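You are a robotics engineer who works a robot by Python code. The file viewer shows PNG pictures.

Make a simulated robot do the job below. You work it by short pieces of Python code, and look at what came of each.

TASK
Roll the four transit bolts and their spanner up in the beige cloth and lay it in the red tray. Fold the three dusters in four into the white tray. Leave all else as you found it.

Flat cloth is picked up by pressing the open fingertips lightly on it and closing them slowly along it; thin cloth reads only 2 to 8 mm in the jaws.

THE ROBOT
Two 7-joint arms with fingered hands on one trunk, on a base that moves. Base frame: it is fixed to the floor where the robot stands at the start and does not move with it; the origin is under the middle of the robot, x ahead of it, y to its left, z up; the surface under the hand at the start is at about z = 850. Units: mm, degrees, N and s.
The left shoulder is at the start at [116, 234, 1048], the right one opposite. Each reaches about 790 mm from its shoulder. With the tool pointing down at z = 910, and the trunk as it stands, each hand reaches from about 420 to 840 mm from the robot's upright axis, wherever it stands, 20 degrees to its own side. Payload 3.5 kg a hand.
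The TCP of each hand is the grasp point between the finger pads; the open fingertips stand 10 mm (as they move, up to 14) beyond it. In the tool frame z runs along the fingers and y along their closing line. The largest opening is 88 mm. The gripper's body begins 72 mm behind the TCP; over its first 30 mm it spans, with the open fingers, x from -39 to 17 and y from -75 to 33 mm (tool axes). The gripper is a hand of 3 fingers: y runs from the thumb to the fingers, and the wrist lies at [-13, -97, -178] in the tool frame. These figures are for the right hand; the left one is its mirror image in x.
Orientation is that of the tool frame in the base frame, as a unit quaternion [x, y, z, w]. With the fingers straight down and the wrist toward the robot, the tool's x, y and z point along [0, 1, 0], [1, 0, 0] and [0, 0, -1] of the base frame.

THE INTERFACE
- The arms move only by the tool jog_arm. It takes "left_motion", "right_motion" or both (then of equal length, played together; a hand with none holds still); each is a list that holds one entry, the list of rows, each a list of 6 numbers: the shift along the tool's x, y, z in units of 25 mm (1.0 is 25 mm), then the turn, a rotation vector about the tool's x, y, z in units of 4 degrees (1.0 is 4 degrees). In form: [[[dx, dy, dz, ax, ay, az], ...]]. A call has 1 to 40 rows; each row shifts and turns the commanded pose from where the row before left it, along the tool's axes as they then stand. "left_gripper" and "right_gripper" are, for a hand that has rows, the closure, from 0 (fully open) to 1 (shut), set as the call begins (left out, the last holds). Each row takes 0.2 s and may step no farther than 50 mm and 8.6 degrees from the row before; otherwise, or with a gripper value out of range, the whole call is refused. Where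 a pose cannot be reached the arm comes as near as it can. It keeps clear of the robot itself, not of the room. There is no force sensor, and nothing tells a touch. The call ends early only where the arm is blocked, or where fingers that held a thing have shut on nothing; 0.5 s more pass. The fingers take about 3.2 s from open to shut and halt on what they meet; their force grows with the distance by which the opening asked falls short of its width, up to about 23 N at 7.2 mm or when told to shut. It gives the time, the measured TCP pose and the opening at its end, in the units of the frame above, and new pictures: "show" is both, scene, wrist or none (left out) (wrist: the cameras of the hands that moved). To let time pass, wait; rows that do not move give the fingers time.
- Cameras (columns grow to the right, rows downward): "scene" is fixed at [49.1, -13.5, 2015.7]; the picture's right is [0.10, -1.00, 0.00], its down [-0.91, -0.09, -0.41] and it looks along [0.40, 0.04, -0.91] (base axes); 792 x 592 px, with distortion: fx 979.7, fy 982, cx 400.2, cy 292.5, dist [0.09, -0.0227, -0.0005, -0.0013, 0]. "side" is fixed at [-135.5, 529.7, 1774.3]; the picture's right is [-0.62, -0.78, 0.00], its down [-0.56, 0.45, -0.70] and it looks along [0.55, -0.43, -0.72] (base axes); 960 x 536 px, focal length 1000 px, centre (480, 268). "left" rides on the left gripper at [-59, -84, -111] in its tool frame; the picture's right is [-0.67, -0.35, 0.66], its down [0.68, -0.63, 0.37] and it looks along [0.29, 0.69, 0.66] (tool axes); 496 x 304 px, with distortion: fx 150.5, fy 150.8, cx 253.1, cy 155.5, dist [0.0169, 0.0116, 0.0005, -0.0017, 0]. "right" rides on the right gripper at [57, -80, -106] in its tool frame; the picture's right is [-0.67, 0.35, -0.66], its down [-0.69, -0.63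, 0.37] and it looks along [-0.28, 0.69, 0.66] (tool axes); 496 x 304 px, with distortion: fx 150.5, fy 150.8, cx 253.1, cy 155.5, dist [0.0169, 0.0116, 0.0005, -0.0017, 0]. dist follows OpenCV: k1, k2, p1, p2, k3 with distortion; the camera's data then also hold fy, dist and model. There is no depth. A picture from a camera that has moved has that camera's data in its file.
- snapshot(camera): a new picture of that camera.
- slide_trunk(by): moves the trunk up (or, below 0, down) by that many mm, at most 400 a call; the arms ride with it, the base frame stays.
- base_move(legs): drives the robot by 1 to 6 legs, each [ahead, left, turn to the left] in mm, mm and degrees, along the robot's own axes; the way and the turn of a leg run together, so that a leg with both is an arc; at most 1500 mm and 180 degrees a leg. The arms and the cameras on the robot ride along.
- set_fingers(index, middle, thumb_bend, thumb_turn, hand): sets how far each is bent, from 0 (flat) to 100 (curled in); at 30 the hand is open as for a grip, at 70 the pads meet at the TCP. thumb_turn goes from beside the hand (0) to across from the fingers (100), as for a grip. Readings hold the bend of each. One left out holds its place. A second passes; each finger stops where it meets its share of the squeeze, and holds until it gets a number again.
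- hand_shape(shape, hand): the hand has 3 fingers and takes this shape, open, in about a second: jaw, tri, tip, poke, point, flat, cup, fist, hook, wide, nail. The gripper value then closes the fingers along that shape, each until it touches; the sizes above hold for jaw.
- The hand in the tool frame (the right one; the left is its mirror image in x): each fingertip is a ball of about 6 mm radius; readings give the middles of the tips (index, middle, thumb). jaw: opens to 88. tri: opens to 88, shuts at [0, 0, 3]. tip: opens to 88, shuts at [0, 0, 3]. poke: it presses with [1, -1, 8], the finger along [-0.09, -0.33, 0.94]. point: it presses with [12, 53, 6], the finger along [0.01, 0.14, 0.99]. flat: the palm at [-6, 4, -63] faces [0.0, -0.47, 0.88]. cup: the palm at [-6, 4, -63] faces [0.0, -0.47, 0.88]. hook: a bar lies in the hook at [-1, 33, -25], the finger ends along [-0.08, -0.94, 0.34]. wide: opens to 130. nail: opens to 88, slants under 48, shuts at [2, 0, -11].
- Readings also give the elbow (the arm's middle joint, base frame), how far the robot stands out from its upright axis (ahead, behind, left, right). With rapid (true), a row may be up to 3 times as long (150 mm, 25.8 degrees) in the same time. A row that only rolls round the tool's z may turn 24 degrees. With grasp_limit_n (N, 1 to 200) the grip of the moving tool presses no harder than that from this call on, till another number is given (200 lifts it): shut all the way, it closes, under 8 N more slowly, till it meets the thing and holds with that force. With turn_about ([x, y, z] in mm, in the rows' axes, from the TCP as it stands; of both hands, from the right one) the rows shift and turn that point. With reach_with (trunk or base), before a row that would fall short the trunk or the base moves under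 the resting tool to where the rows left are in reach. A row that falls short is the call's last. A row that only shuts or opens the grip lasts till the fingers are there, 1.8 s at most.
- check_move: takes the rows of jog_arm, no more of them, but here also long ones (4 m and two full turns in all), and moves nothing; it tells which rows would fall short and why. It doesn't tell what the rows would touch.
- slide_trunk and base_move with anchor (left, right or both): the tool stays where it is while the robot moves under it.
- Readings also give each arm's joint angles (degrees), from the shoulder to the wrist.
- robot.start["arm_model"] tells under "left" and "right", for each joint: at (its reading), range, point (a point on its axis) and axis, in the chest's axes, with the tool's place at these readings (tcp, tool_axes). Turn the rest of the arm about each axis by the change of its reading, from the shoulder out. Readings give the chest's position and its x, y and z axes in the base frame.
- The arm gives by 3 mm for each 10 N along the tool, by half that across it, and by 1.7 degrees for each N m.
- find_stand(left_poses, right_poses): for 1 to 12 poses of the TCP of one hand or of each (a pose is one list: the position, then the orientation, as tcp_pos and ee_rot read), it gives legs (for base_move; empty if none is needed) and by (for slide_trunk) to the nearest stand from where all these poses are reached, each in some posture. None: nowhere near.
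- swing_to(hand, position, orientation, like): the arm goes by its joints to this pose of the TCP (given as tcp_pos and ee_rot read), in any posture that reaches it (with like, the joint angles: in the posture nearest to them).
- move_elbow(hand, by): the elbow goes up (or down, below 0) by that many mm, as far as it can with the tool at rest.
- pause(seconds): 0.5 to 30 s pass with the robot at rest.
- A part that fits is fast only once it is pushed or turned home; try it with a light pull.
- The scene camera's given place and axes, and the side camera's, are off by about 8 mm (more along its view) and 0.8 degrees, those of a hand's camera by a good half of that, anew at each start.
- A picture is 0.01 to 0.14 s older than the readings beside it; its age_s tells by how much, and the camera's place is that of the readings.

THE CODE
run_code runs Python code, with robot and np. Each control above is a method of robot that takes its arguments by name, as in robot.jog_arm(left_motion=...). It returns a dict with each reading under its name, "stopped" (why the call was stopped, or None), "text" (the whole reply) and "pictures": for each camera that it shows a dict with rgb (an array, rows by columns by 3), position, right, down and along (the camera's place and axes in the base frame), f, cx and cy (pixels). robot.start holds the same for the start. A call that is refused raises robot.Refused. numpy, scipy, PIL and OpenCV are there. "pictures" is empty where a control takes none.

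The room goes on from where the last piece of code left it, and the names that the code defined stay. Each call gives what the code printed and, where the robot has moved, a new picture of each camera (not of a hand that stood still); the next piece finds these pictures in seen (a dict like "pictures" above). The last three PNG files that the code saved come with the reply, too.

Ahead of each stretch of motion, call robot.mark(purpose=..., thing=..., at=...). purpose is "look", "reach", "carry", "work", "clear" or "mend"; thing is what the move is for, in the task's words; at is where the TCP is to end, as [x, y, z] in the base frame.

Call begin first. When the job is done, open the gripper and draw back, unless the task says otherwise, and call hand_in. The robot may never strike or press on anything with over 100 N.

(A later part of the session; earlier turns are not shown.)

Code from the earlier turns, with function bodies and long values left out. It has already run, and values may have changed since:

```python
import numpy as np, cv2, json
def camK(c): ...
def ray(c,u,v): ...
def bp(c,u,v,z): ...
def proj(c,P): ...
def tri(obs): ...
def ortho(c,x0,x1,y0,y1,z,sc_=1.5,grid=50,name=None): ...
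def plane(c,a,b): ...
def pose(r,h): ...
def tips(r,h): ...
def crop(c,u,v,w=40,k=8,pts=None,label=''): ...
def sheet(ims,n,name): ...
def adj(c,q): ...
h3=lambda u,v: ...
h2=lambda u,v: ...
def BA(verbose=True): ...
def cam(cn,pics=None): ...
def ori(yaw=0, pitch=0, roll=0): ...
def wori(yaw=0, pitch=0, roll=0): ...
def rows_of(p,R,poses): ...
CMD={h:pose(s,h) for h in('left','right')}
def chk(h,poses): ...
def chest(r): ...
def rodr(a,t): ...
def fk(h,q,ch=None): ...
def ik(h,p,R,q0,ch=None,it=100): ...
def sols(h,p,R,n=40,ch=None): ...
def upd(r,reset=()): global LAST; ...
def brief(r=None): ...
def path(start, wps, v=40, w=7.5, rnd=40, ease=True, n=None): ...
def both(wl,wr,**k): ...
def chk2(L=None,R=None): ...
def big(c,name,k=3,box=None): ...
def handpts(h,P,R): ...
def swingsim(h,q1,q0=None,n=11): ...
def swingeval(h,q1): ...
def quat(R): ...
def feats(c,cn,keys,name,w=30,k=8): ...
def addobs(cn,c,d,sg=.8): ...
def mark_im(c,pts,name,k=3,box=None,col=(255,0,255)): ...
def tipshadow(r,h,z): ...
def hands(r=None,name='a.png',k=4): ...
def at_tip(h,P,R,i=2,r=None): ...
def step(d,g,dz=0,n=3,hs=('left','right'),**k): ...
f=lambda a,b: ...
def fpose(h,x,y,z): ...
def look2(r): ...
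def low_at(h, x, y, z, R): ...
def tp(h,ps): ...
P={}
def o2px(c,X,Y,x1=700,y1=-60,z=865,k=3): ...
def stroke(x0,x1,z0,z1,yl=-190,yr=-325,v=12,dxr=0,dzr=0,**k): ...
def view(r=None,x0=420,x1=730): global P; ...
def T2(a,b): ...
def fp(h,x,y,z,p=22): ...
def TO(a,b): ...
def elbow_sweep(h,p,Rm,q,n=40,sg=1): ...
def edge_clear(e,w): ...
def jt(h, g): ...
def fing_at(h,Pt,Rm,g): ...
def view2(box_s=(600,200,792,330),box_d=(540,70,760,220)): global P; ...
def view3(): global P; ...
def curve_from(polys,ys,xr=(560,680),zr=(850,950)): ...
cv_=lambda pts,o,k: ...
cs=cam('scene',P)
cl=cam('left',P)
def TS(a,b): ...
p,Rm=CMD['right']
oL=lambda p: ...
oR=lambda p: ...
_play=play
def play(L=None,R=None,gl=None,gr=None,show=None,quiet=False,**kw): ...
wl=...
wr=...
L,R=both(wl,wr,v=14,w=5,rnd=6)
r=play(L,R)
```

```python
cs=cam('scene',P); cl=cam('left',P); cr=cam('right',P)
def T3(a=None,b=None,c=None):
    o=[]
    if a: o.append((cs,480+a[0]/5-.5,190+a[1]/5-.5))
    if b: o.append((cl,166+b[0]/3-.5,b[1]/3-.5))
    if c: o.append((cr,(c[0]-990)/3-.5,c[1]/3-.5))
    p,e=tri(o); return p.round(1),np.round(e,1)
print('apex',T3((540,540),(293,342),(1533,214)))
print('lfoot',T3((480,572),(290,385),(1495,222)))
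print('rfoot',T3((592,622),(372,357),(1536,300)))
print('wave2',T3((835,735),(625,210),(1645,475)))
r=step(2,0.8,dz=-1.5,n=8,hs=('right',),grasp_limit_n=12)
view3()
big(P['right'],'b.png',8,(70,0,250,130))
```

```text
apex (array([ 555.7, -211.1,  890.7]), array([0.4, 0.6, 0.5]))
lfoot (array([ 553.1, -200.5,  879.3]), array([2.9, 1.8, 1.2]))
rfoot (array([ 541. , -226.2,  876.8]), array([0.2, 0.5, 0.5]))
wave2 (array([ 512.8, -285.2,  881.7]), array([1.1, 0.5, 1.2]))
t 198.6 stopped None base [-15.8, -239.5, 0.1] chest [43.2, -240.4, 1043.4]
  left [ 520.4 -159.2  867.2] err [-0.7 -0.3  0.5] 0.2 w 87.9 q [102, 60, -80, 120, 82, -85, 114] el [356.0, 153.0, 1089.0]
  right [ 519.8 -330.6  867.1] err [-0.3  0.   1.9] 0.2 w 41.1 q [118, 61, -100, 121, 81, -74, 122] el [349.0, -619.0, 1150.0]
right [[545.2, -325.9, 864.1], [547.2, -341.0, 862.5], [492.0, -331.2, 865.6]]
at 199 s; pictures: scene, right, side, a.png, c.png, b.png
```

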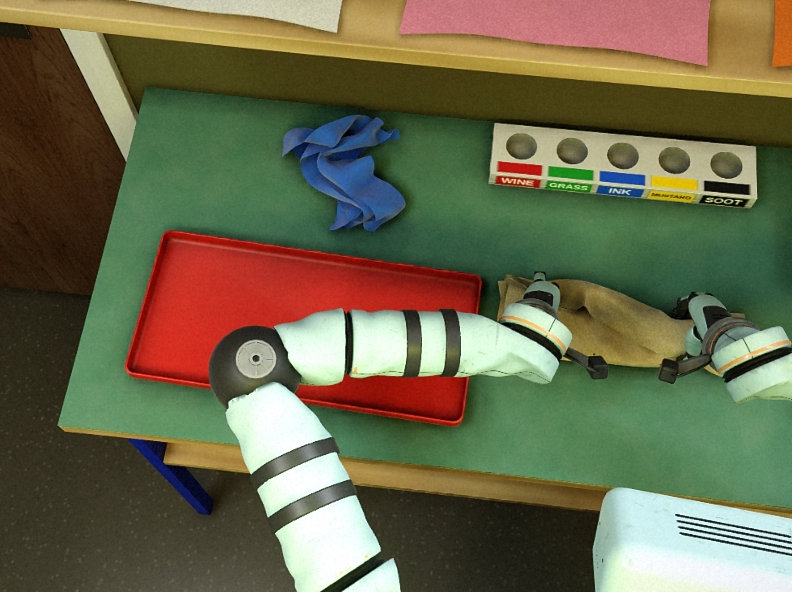

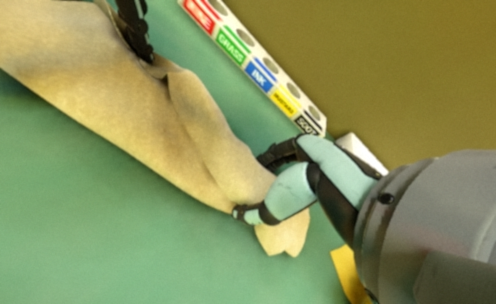

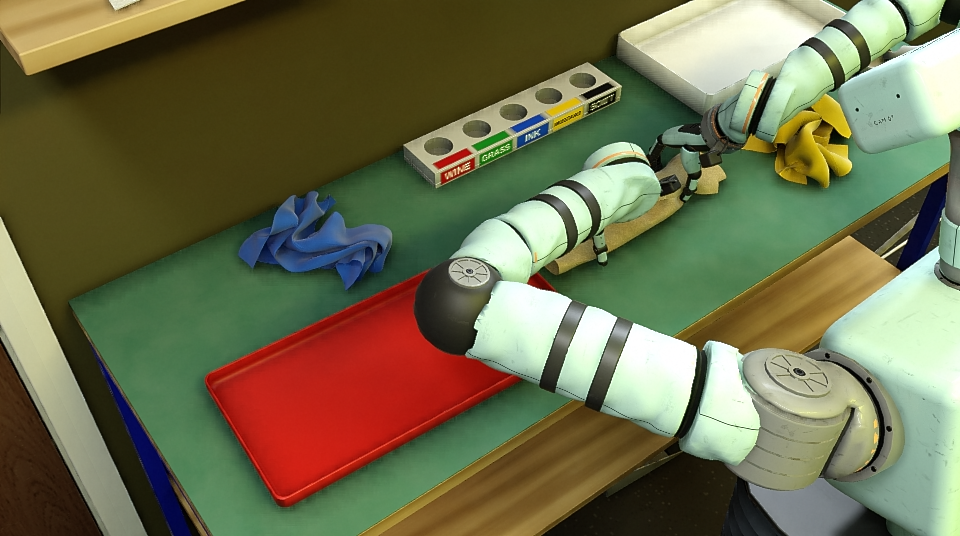

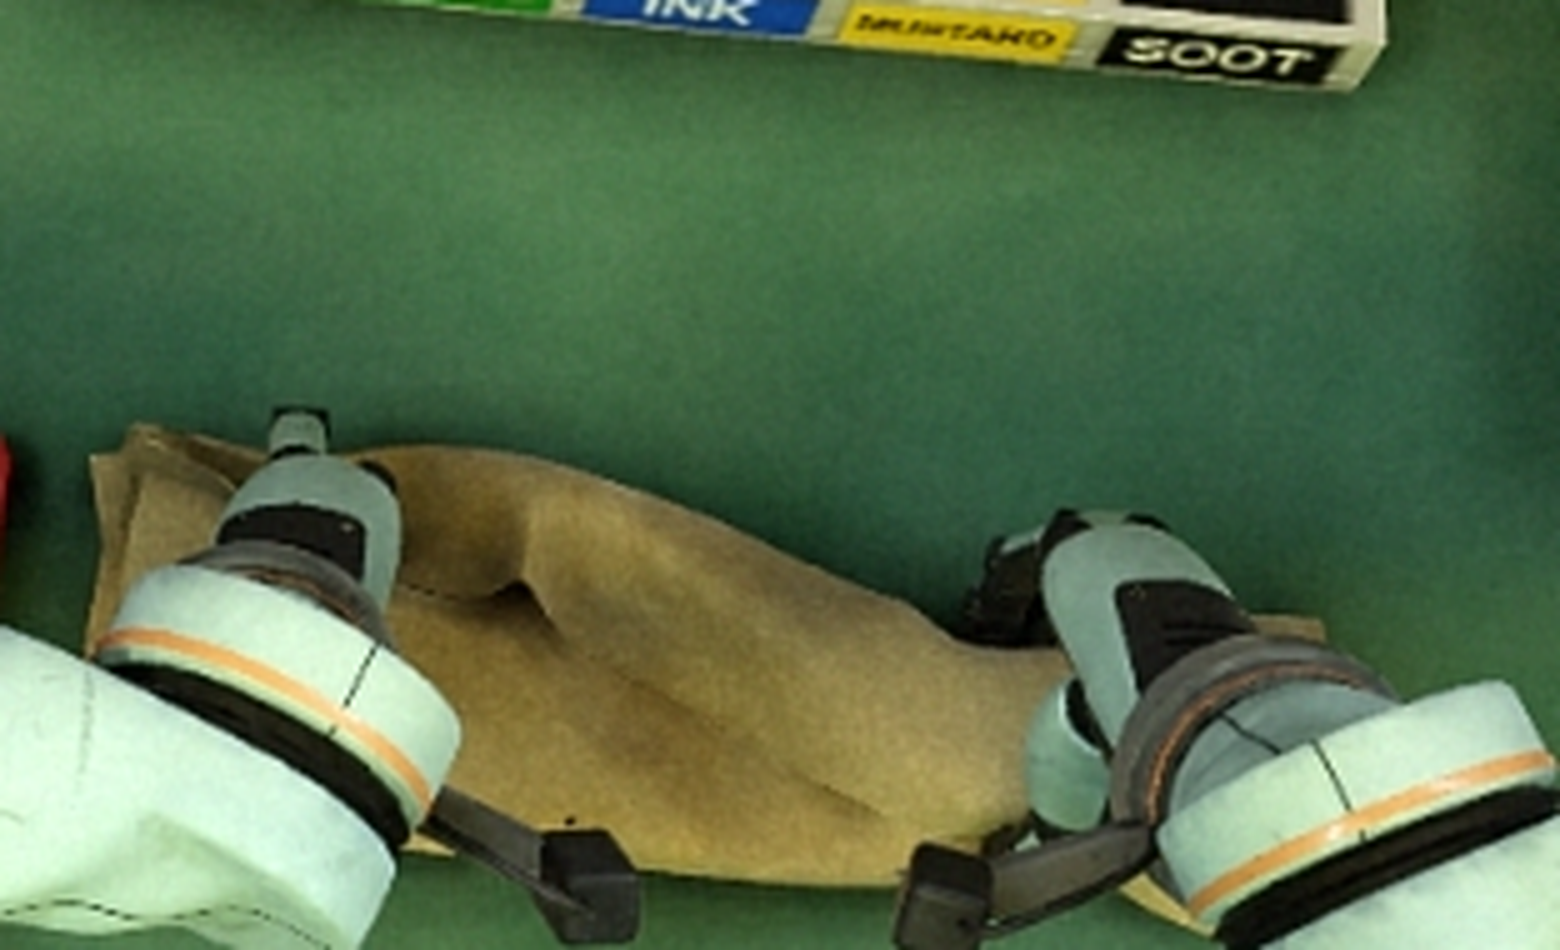

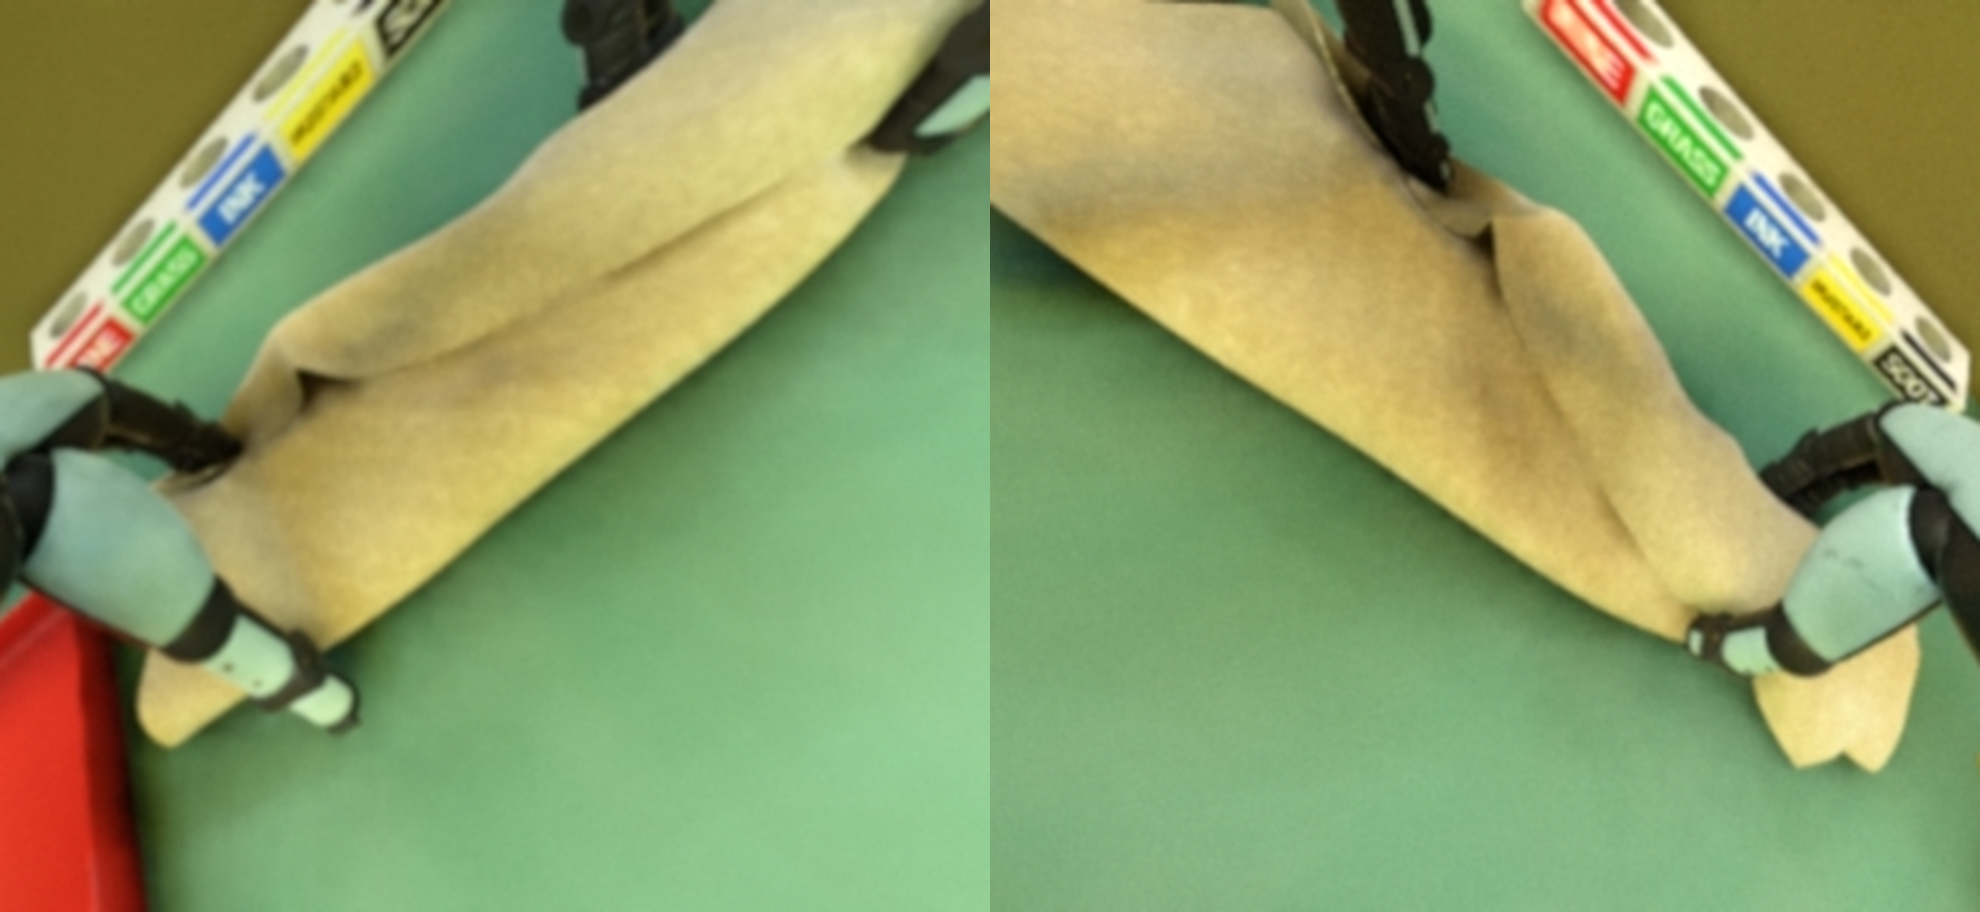

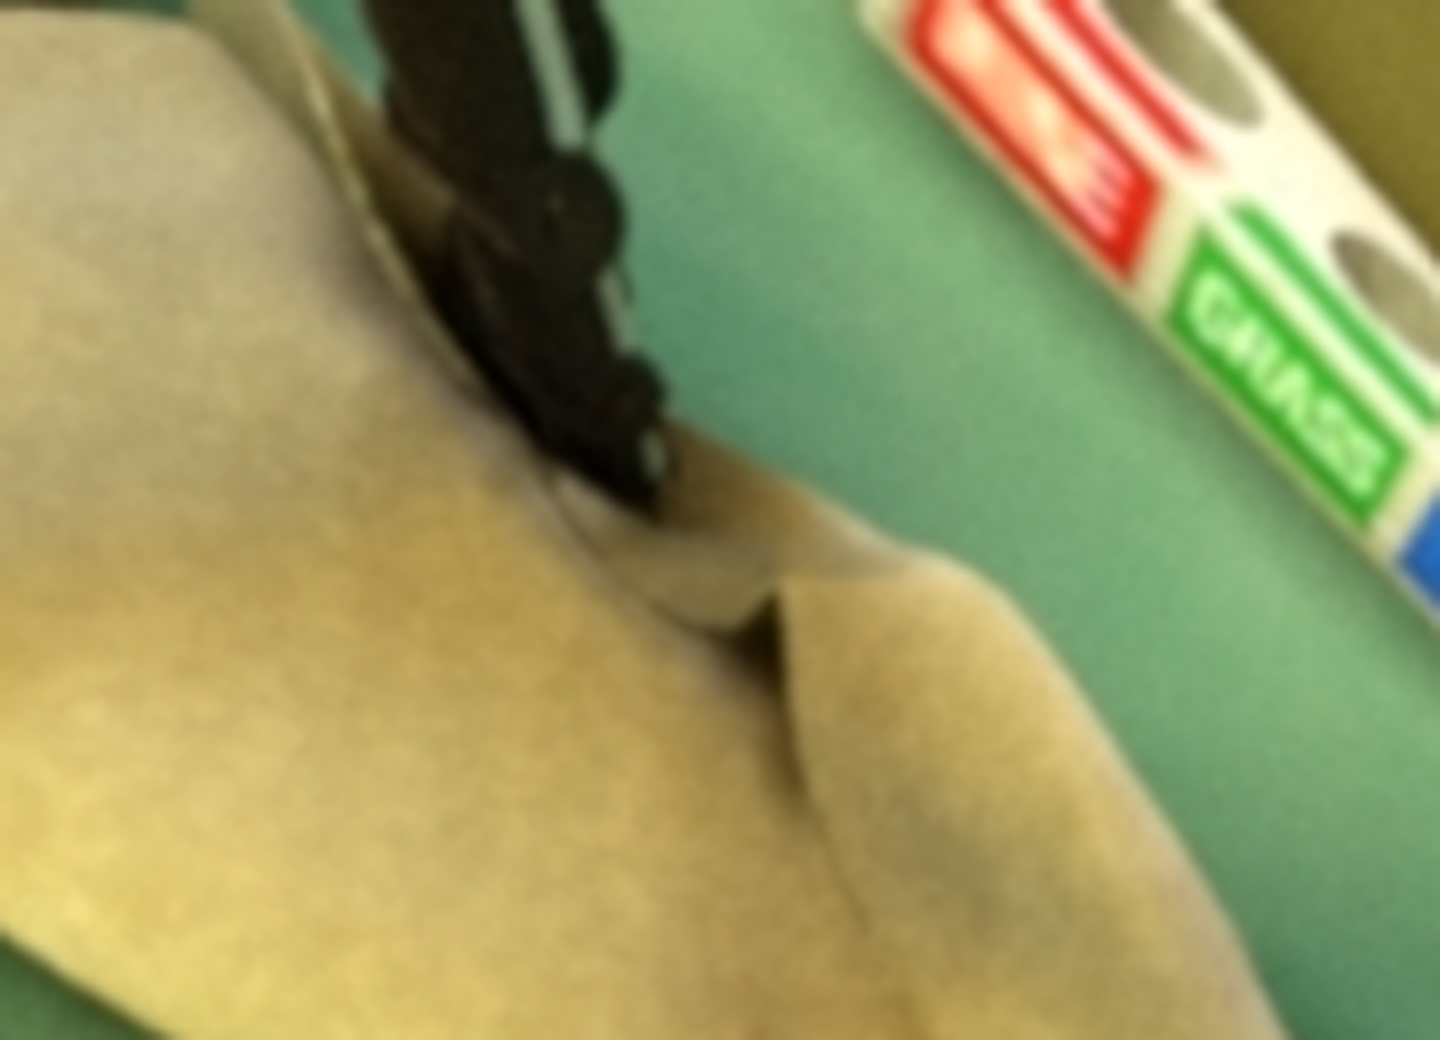

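```python
robot.mark(purpose='mend',thing='beige cloth (draw the loose left flap over)',at=[545,-205,915])
def thumb_at(h,Pt,Rm,g): return (np.array(Pt,float)-Rm@jt(h,g)[2],Rm)
Rt=ori(-24,36,-4)
p,Rm=CMD['left']
wl=[(p+[-7,0,14],Rm),(p+[-6,-3,48],ori(-8,10,-6)),thumb_at('left',[516,-194,900],Rt,.3)]
L=path(CMD['left'],wl,v=18,w=6.5,rnd=12)
print(chk2(L,None),len(L))
print(chk2(L+path(L[-1],[thumb_at('left',[560,-212,880],Rt,.3),(np.array([535,-205,912.]),ori(-22,30,-4)),(np.array([478,-195,886.]),ori(-15,22,0))],v=30),None))
r=play(L,None,gl=0.3)
print(tips(r,'left').round(1).tolist())
view3()
big(P['right'],'b.png',8,(50,0,250,130))
```

```text
every row is in reach 9
every row is in reach
t 200.8 stopped None base [-15.8, -239.5, 0.1] chest [43.6, -240.3, 1042.5]
  left [ 541.4 -204.2  924.2] err [-1.1 -0.2  0.6] 0.3 w 59.3 q [92, 61, -77, 131, 32, -75, 115] el [348.0, 170.0, 1051.0]
  right [ 520.  -330.5  867.1] err [-0.1  0.1  1.9] 0.2 w 40.8 q [118, 61, -100, 121, 81, -74, 122] el [350.0, -619.0, 1150.0]
[[568.2, -219.4, 943.6], [574.2, -207.5, 943.0], [515.3, -194.2, 900.9]]
at 201 s; pictures: scene, left, side, a.png, c.png, b.png
```

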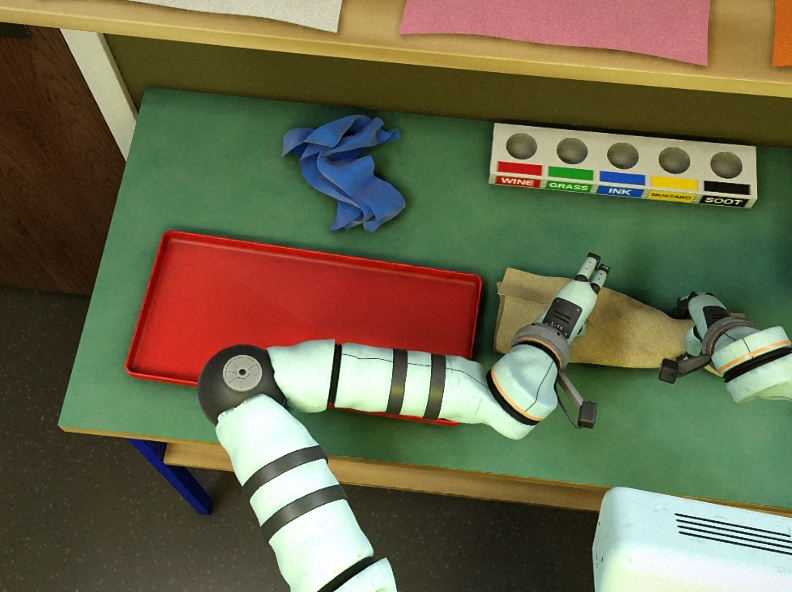

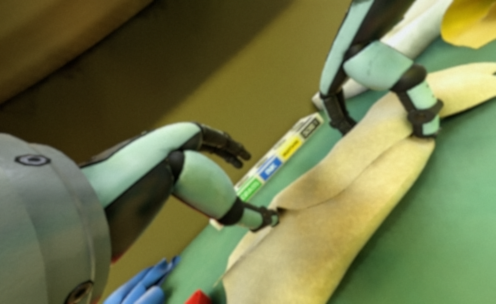

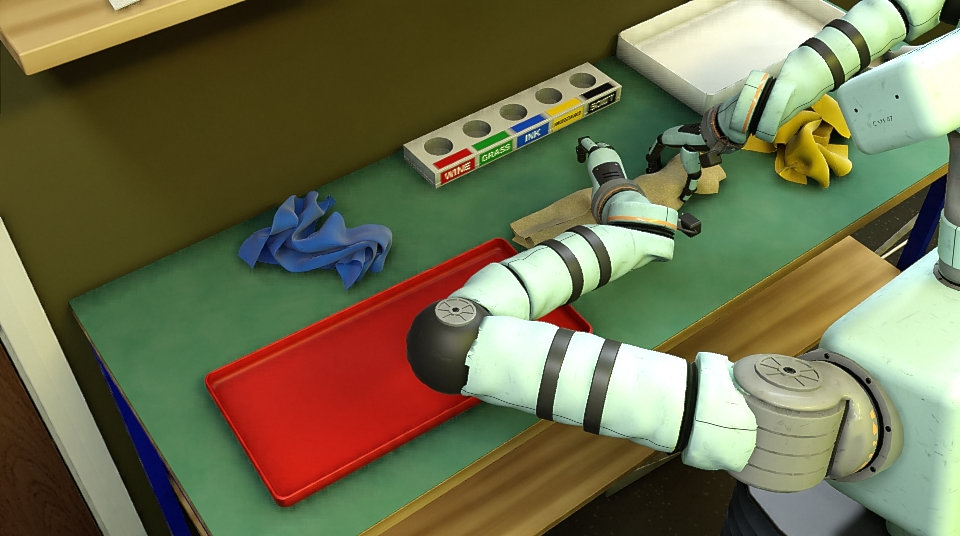

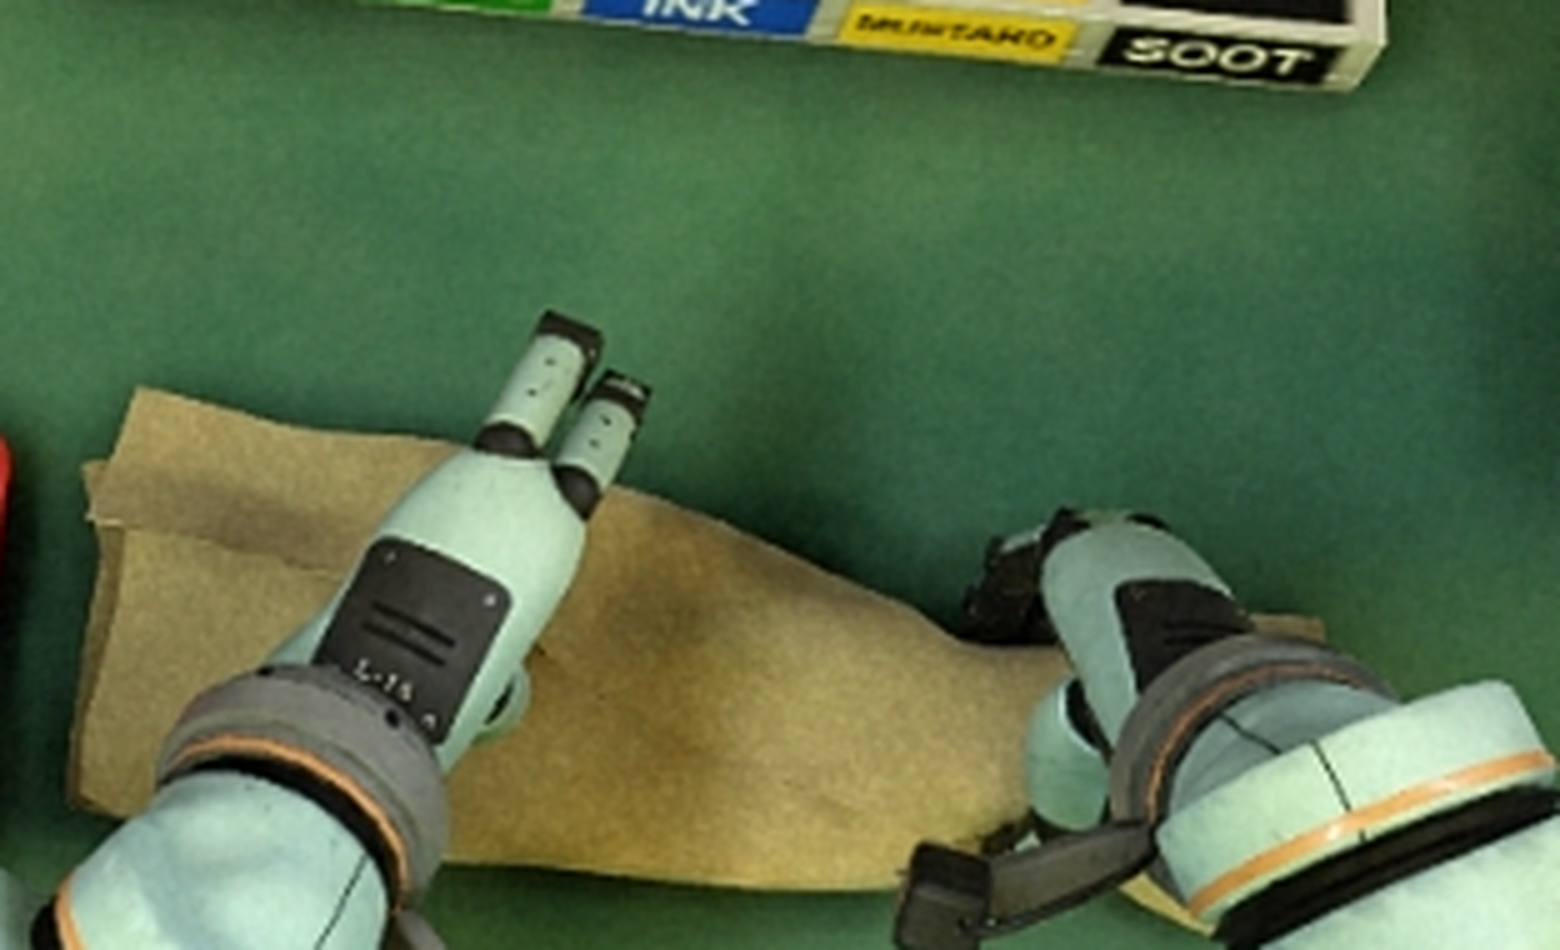

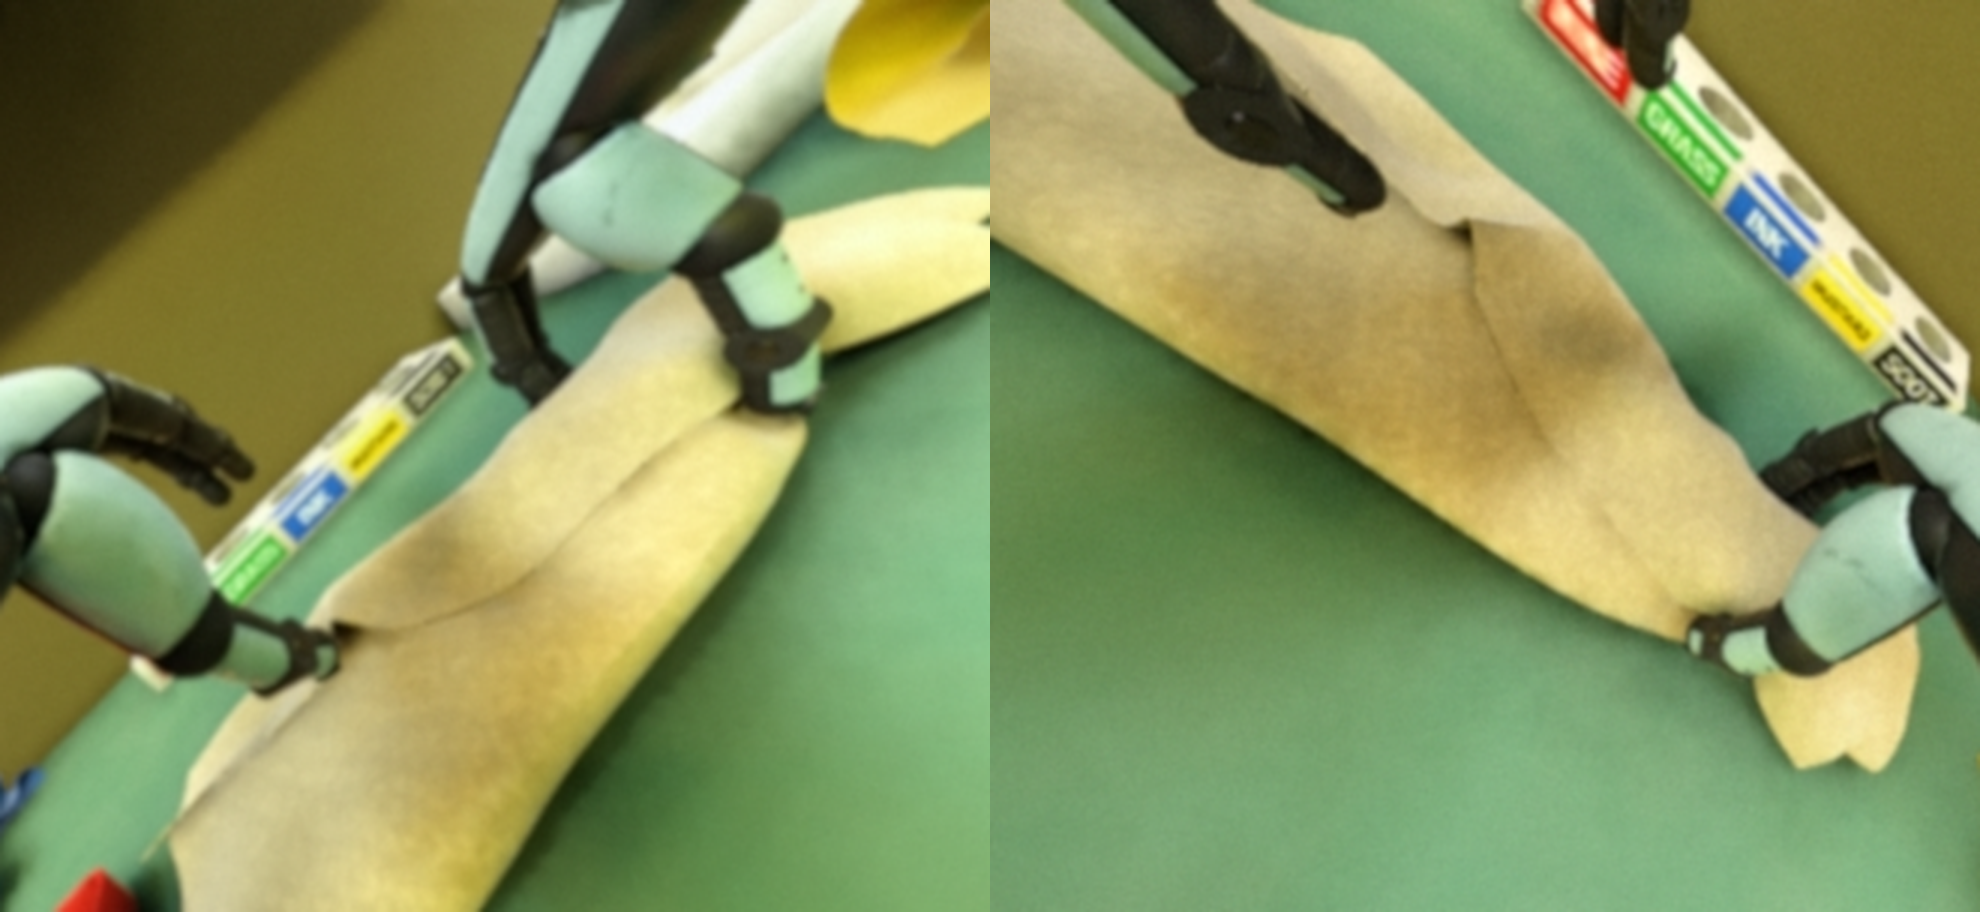

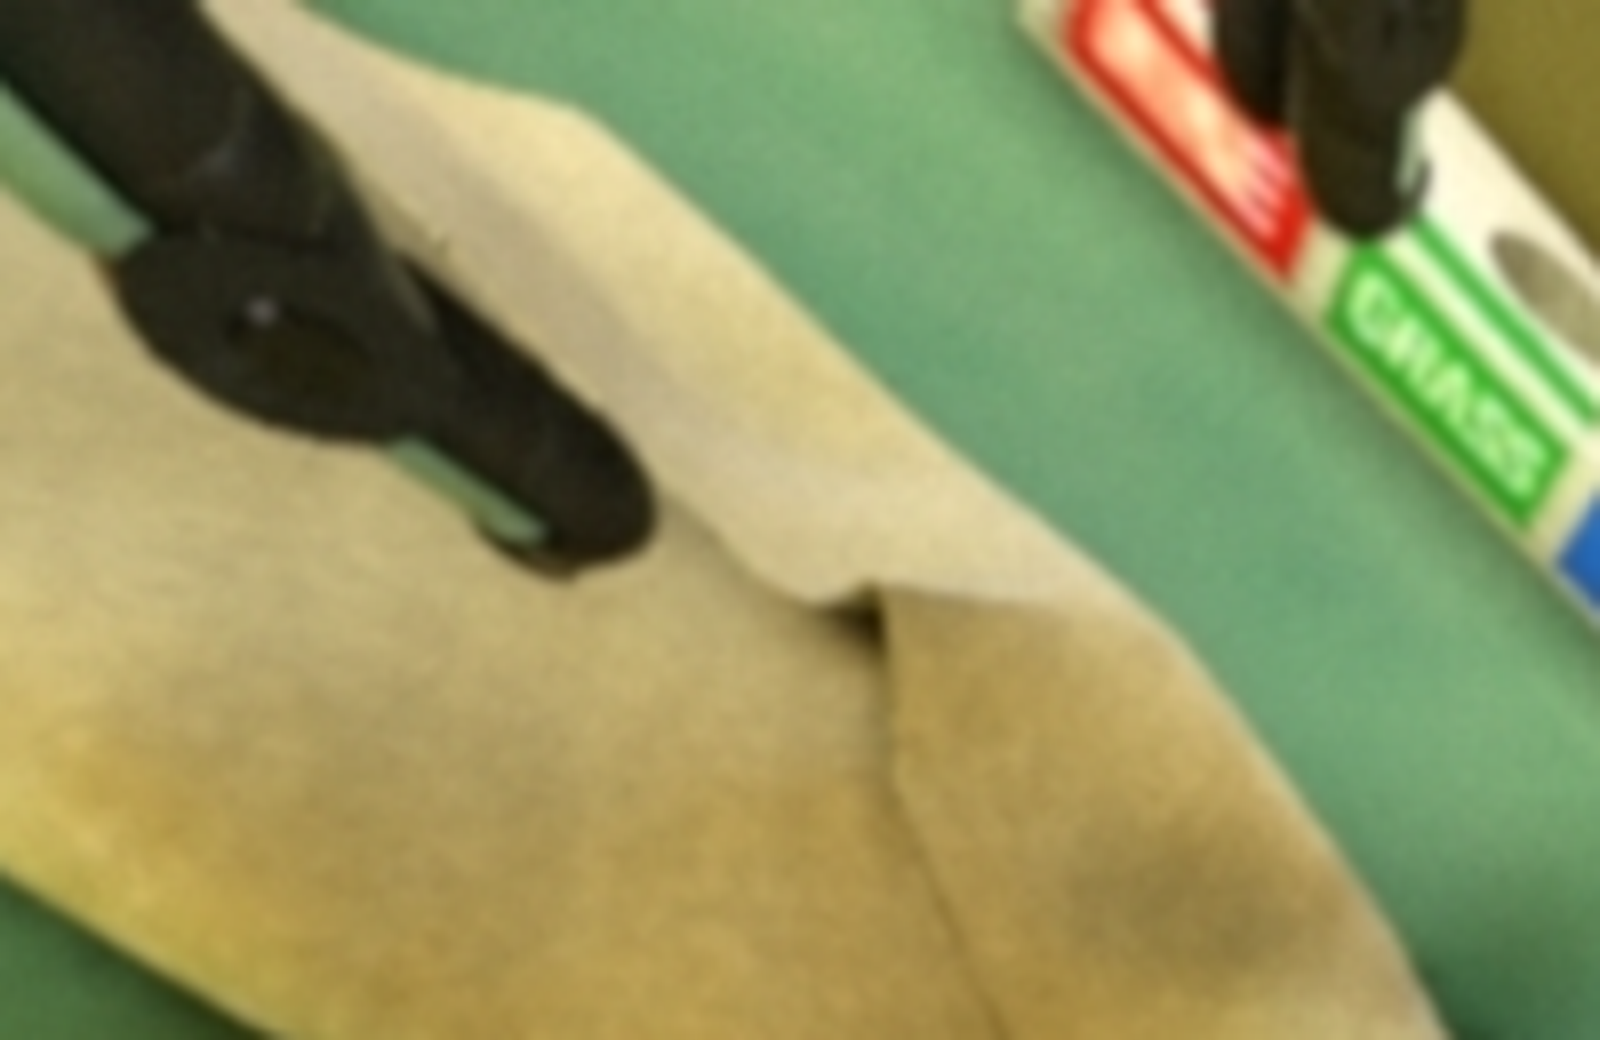

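```python
cs=cam('scene',P); cl=cam('left',P); cr=cam('right',P)
big(P['left'],'a.png',14,(240,170,340,250))
for nm,b,c in(('apex',(333,624),(878,585)),('rfoot',(385,632),(895,780))):
    print(nm,tri([(cl,166+b[0]/3-.5,b[1]/3-.5),(cr,50+c[0]/8-.5,c[1]/8-.5)]))
print(proj(cr,tips(r,'left')[2:])*8-[400,0], bp(cr,50+815/8,605/8,879))
```

```text
apex (array([ 540. , -204.1,  888.9]), [np.float64(0.7282282727603981), np.float64(0.728228272760387)])
rfoot (array([ 531.8, -214.7,  877.2]), [np.float64(1.7743136883064814), np.float64(1.774313688306526)])
[[534.1 431.8]] [ 540.4 -198.3  879. ]
at 201 s; pictures: a.png
```

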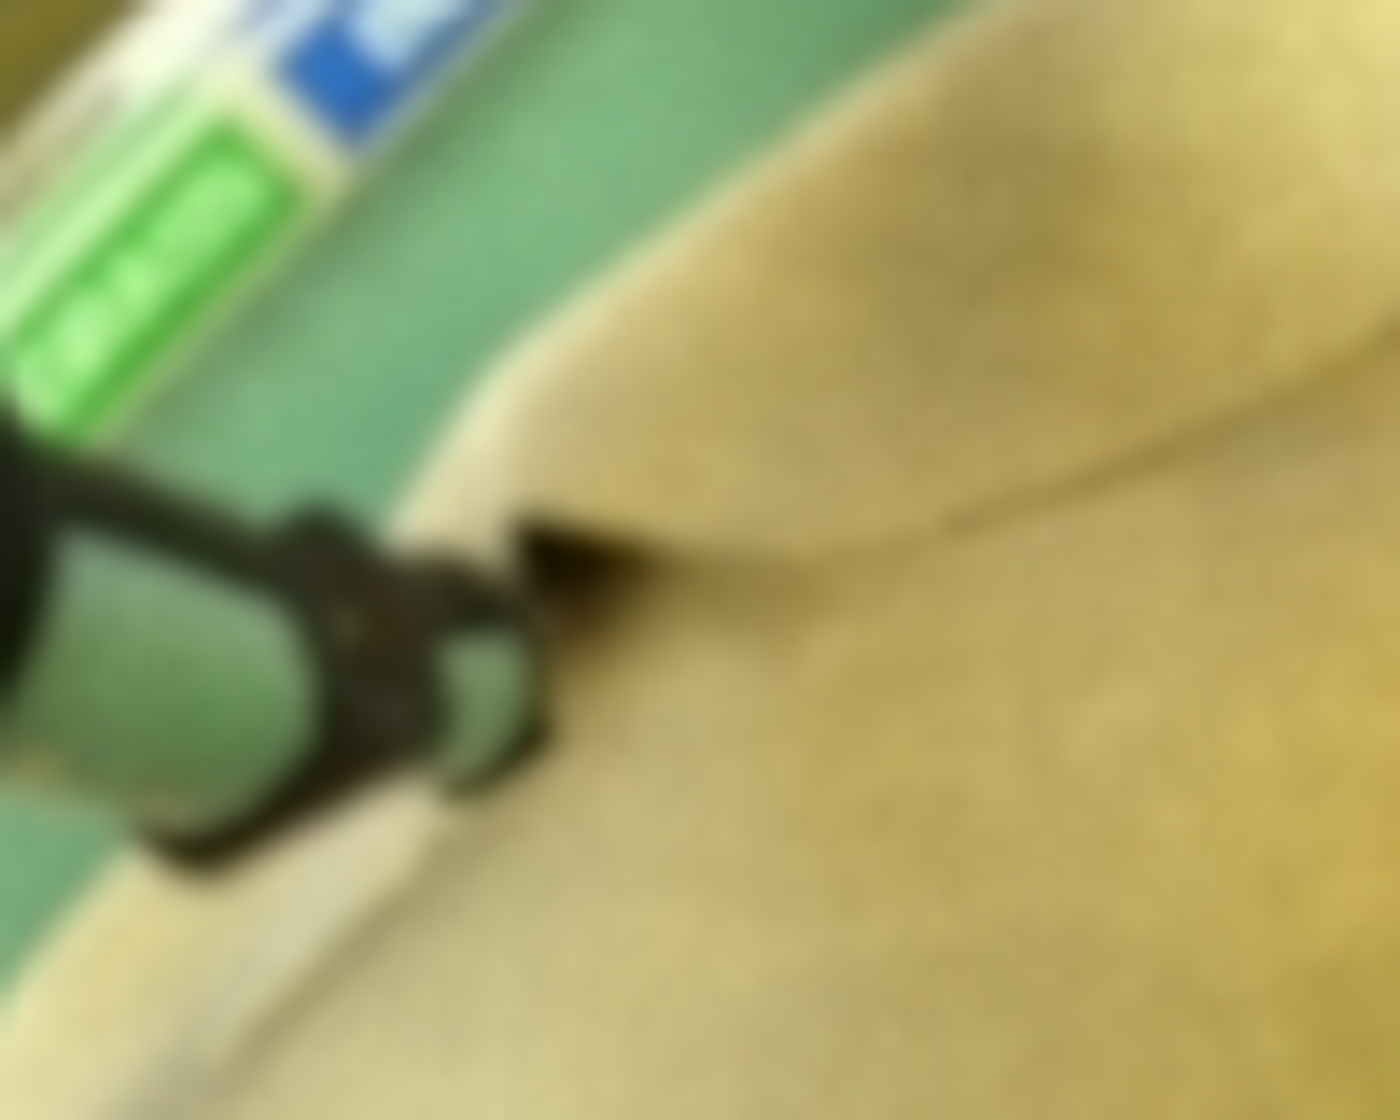

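```python
L=path(CMD['left'],[thumb_at('left',[525,-200,880.5],Rt,.3),thumb_at('left',[540,-205,879.5],Rt,.3),thumb_at('left',[557,-211,877.5],Rt,.3)],v=9,rnd=4)
r=play(L,None)
print(tips(r,'left').round(1).tolist(), r['left_fingertips'])
view3()
big(P['right'],'b.png',8,(50,0,250,130))
```

```text
t 202.8 stopped None base [-15.8, -239.5, 0.1] chest [42.9, -240.5, 1044.2]
  left [ 582.9 -221.4  901.2] err [-0.6 -0.4  0.1] 0.2 w 59.3 q [91, 55, -78, 120, 27, -68, 113] el [362.0, 147.0, 1036.0]
  right [ 519.9 -330.6  867. ] err [-0.2  0.   1.8] 0.2 w 40.8 q [118, 61, -100, 121, 80, -74, 122] el [349.0, -619.0, 1151.0]
[[609.7, -236.6, 920.5], [615.7, -224.7, 919.9], [556.7, -211.4, 878.0]] [[-4.4, 36.0, 2.6], [8.9, 36.8, 2.7], [0.2, -36.3, 2.4]]
at 203 s; pictures: scene, left, side, a.png, c.png, b.png
```

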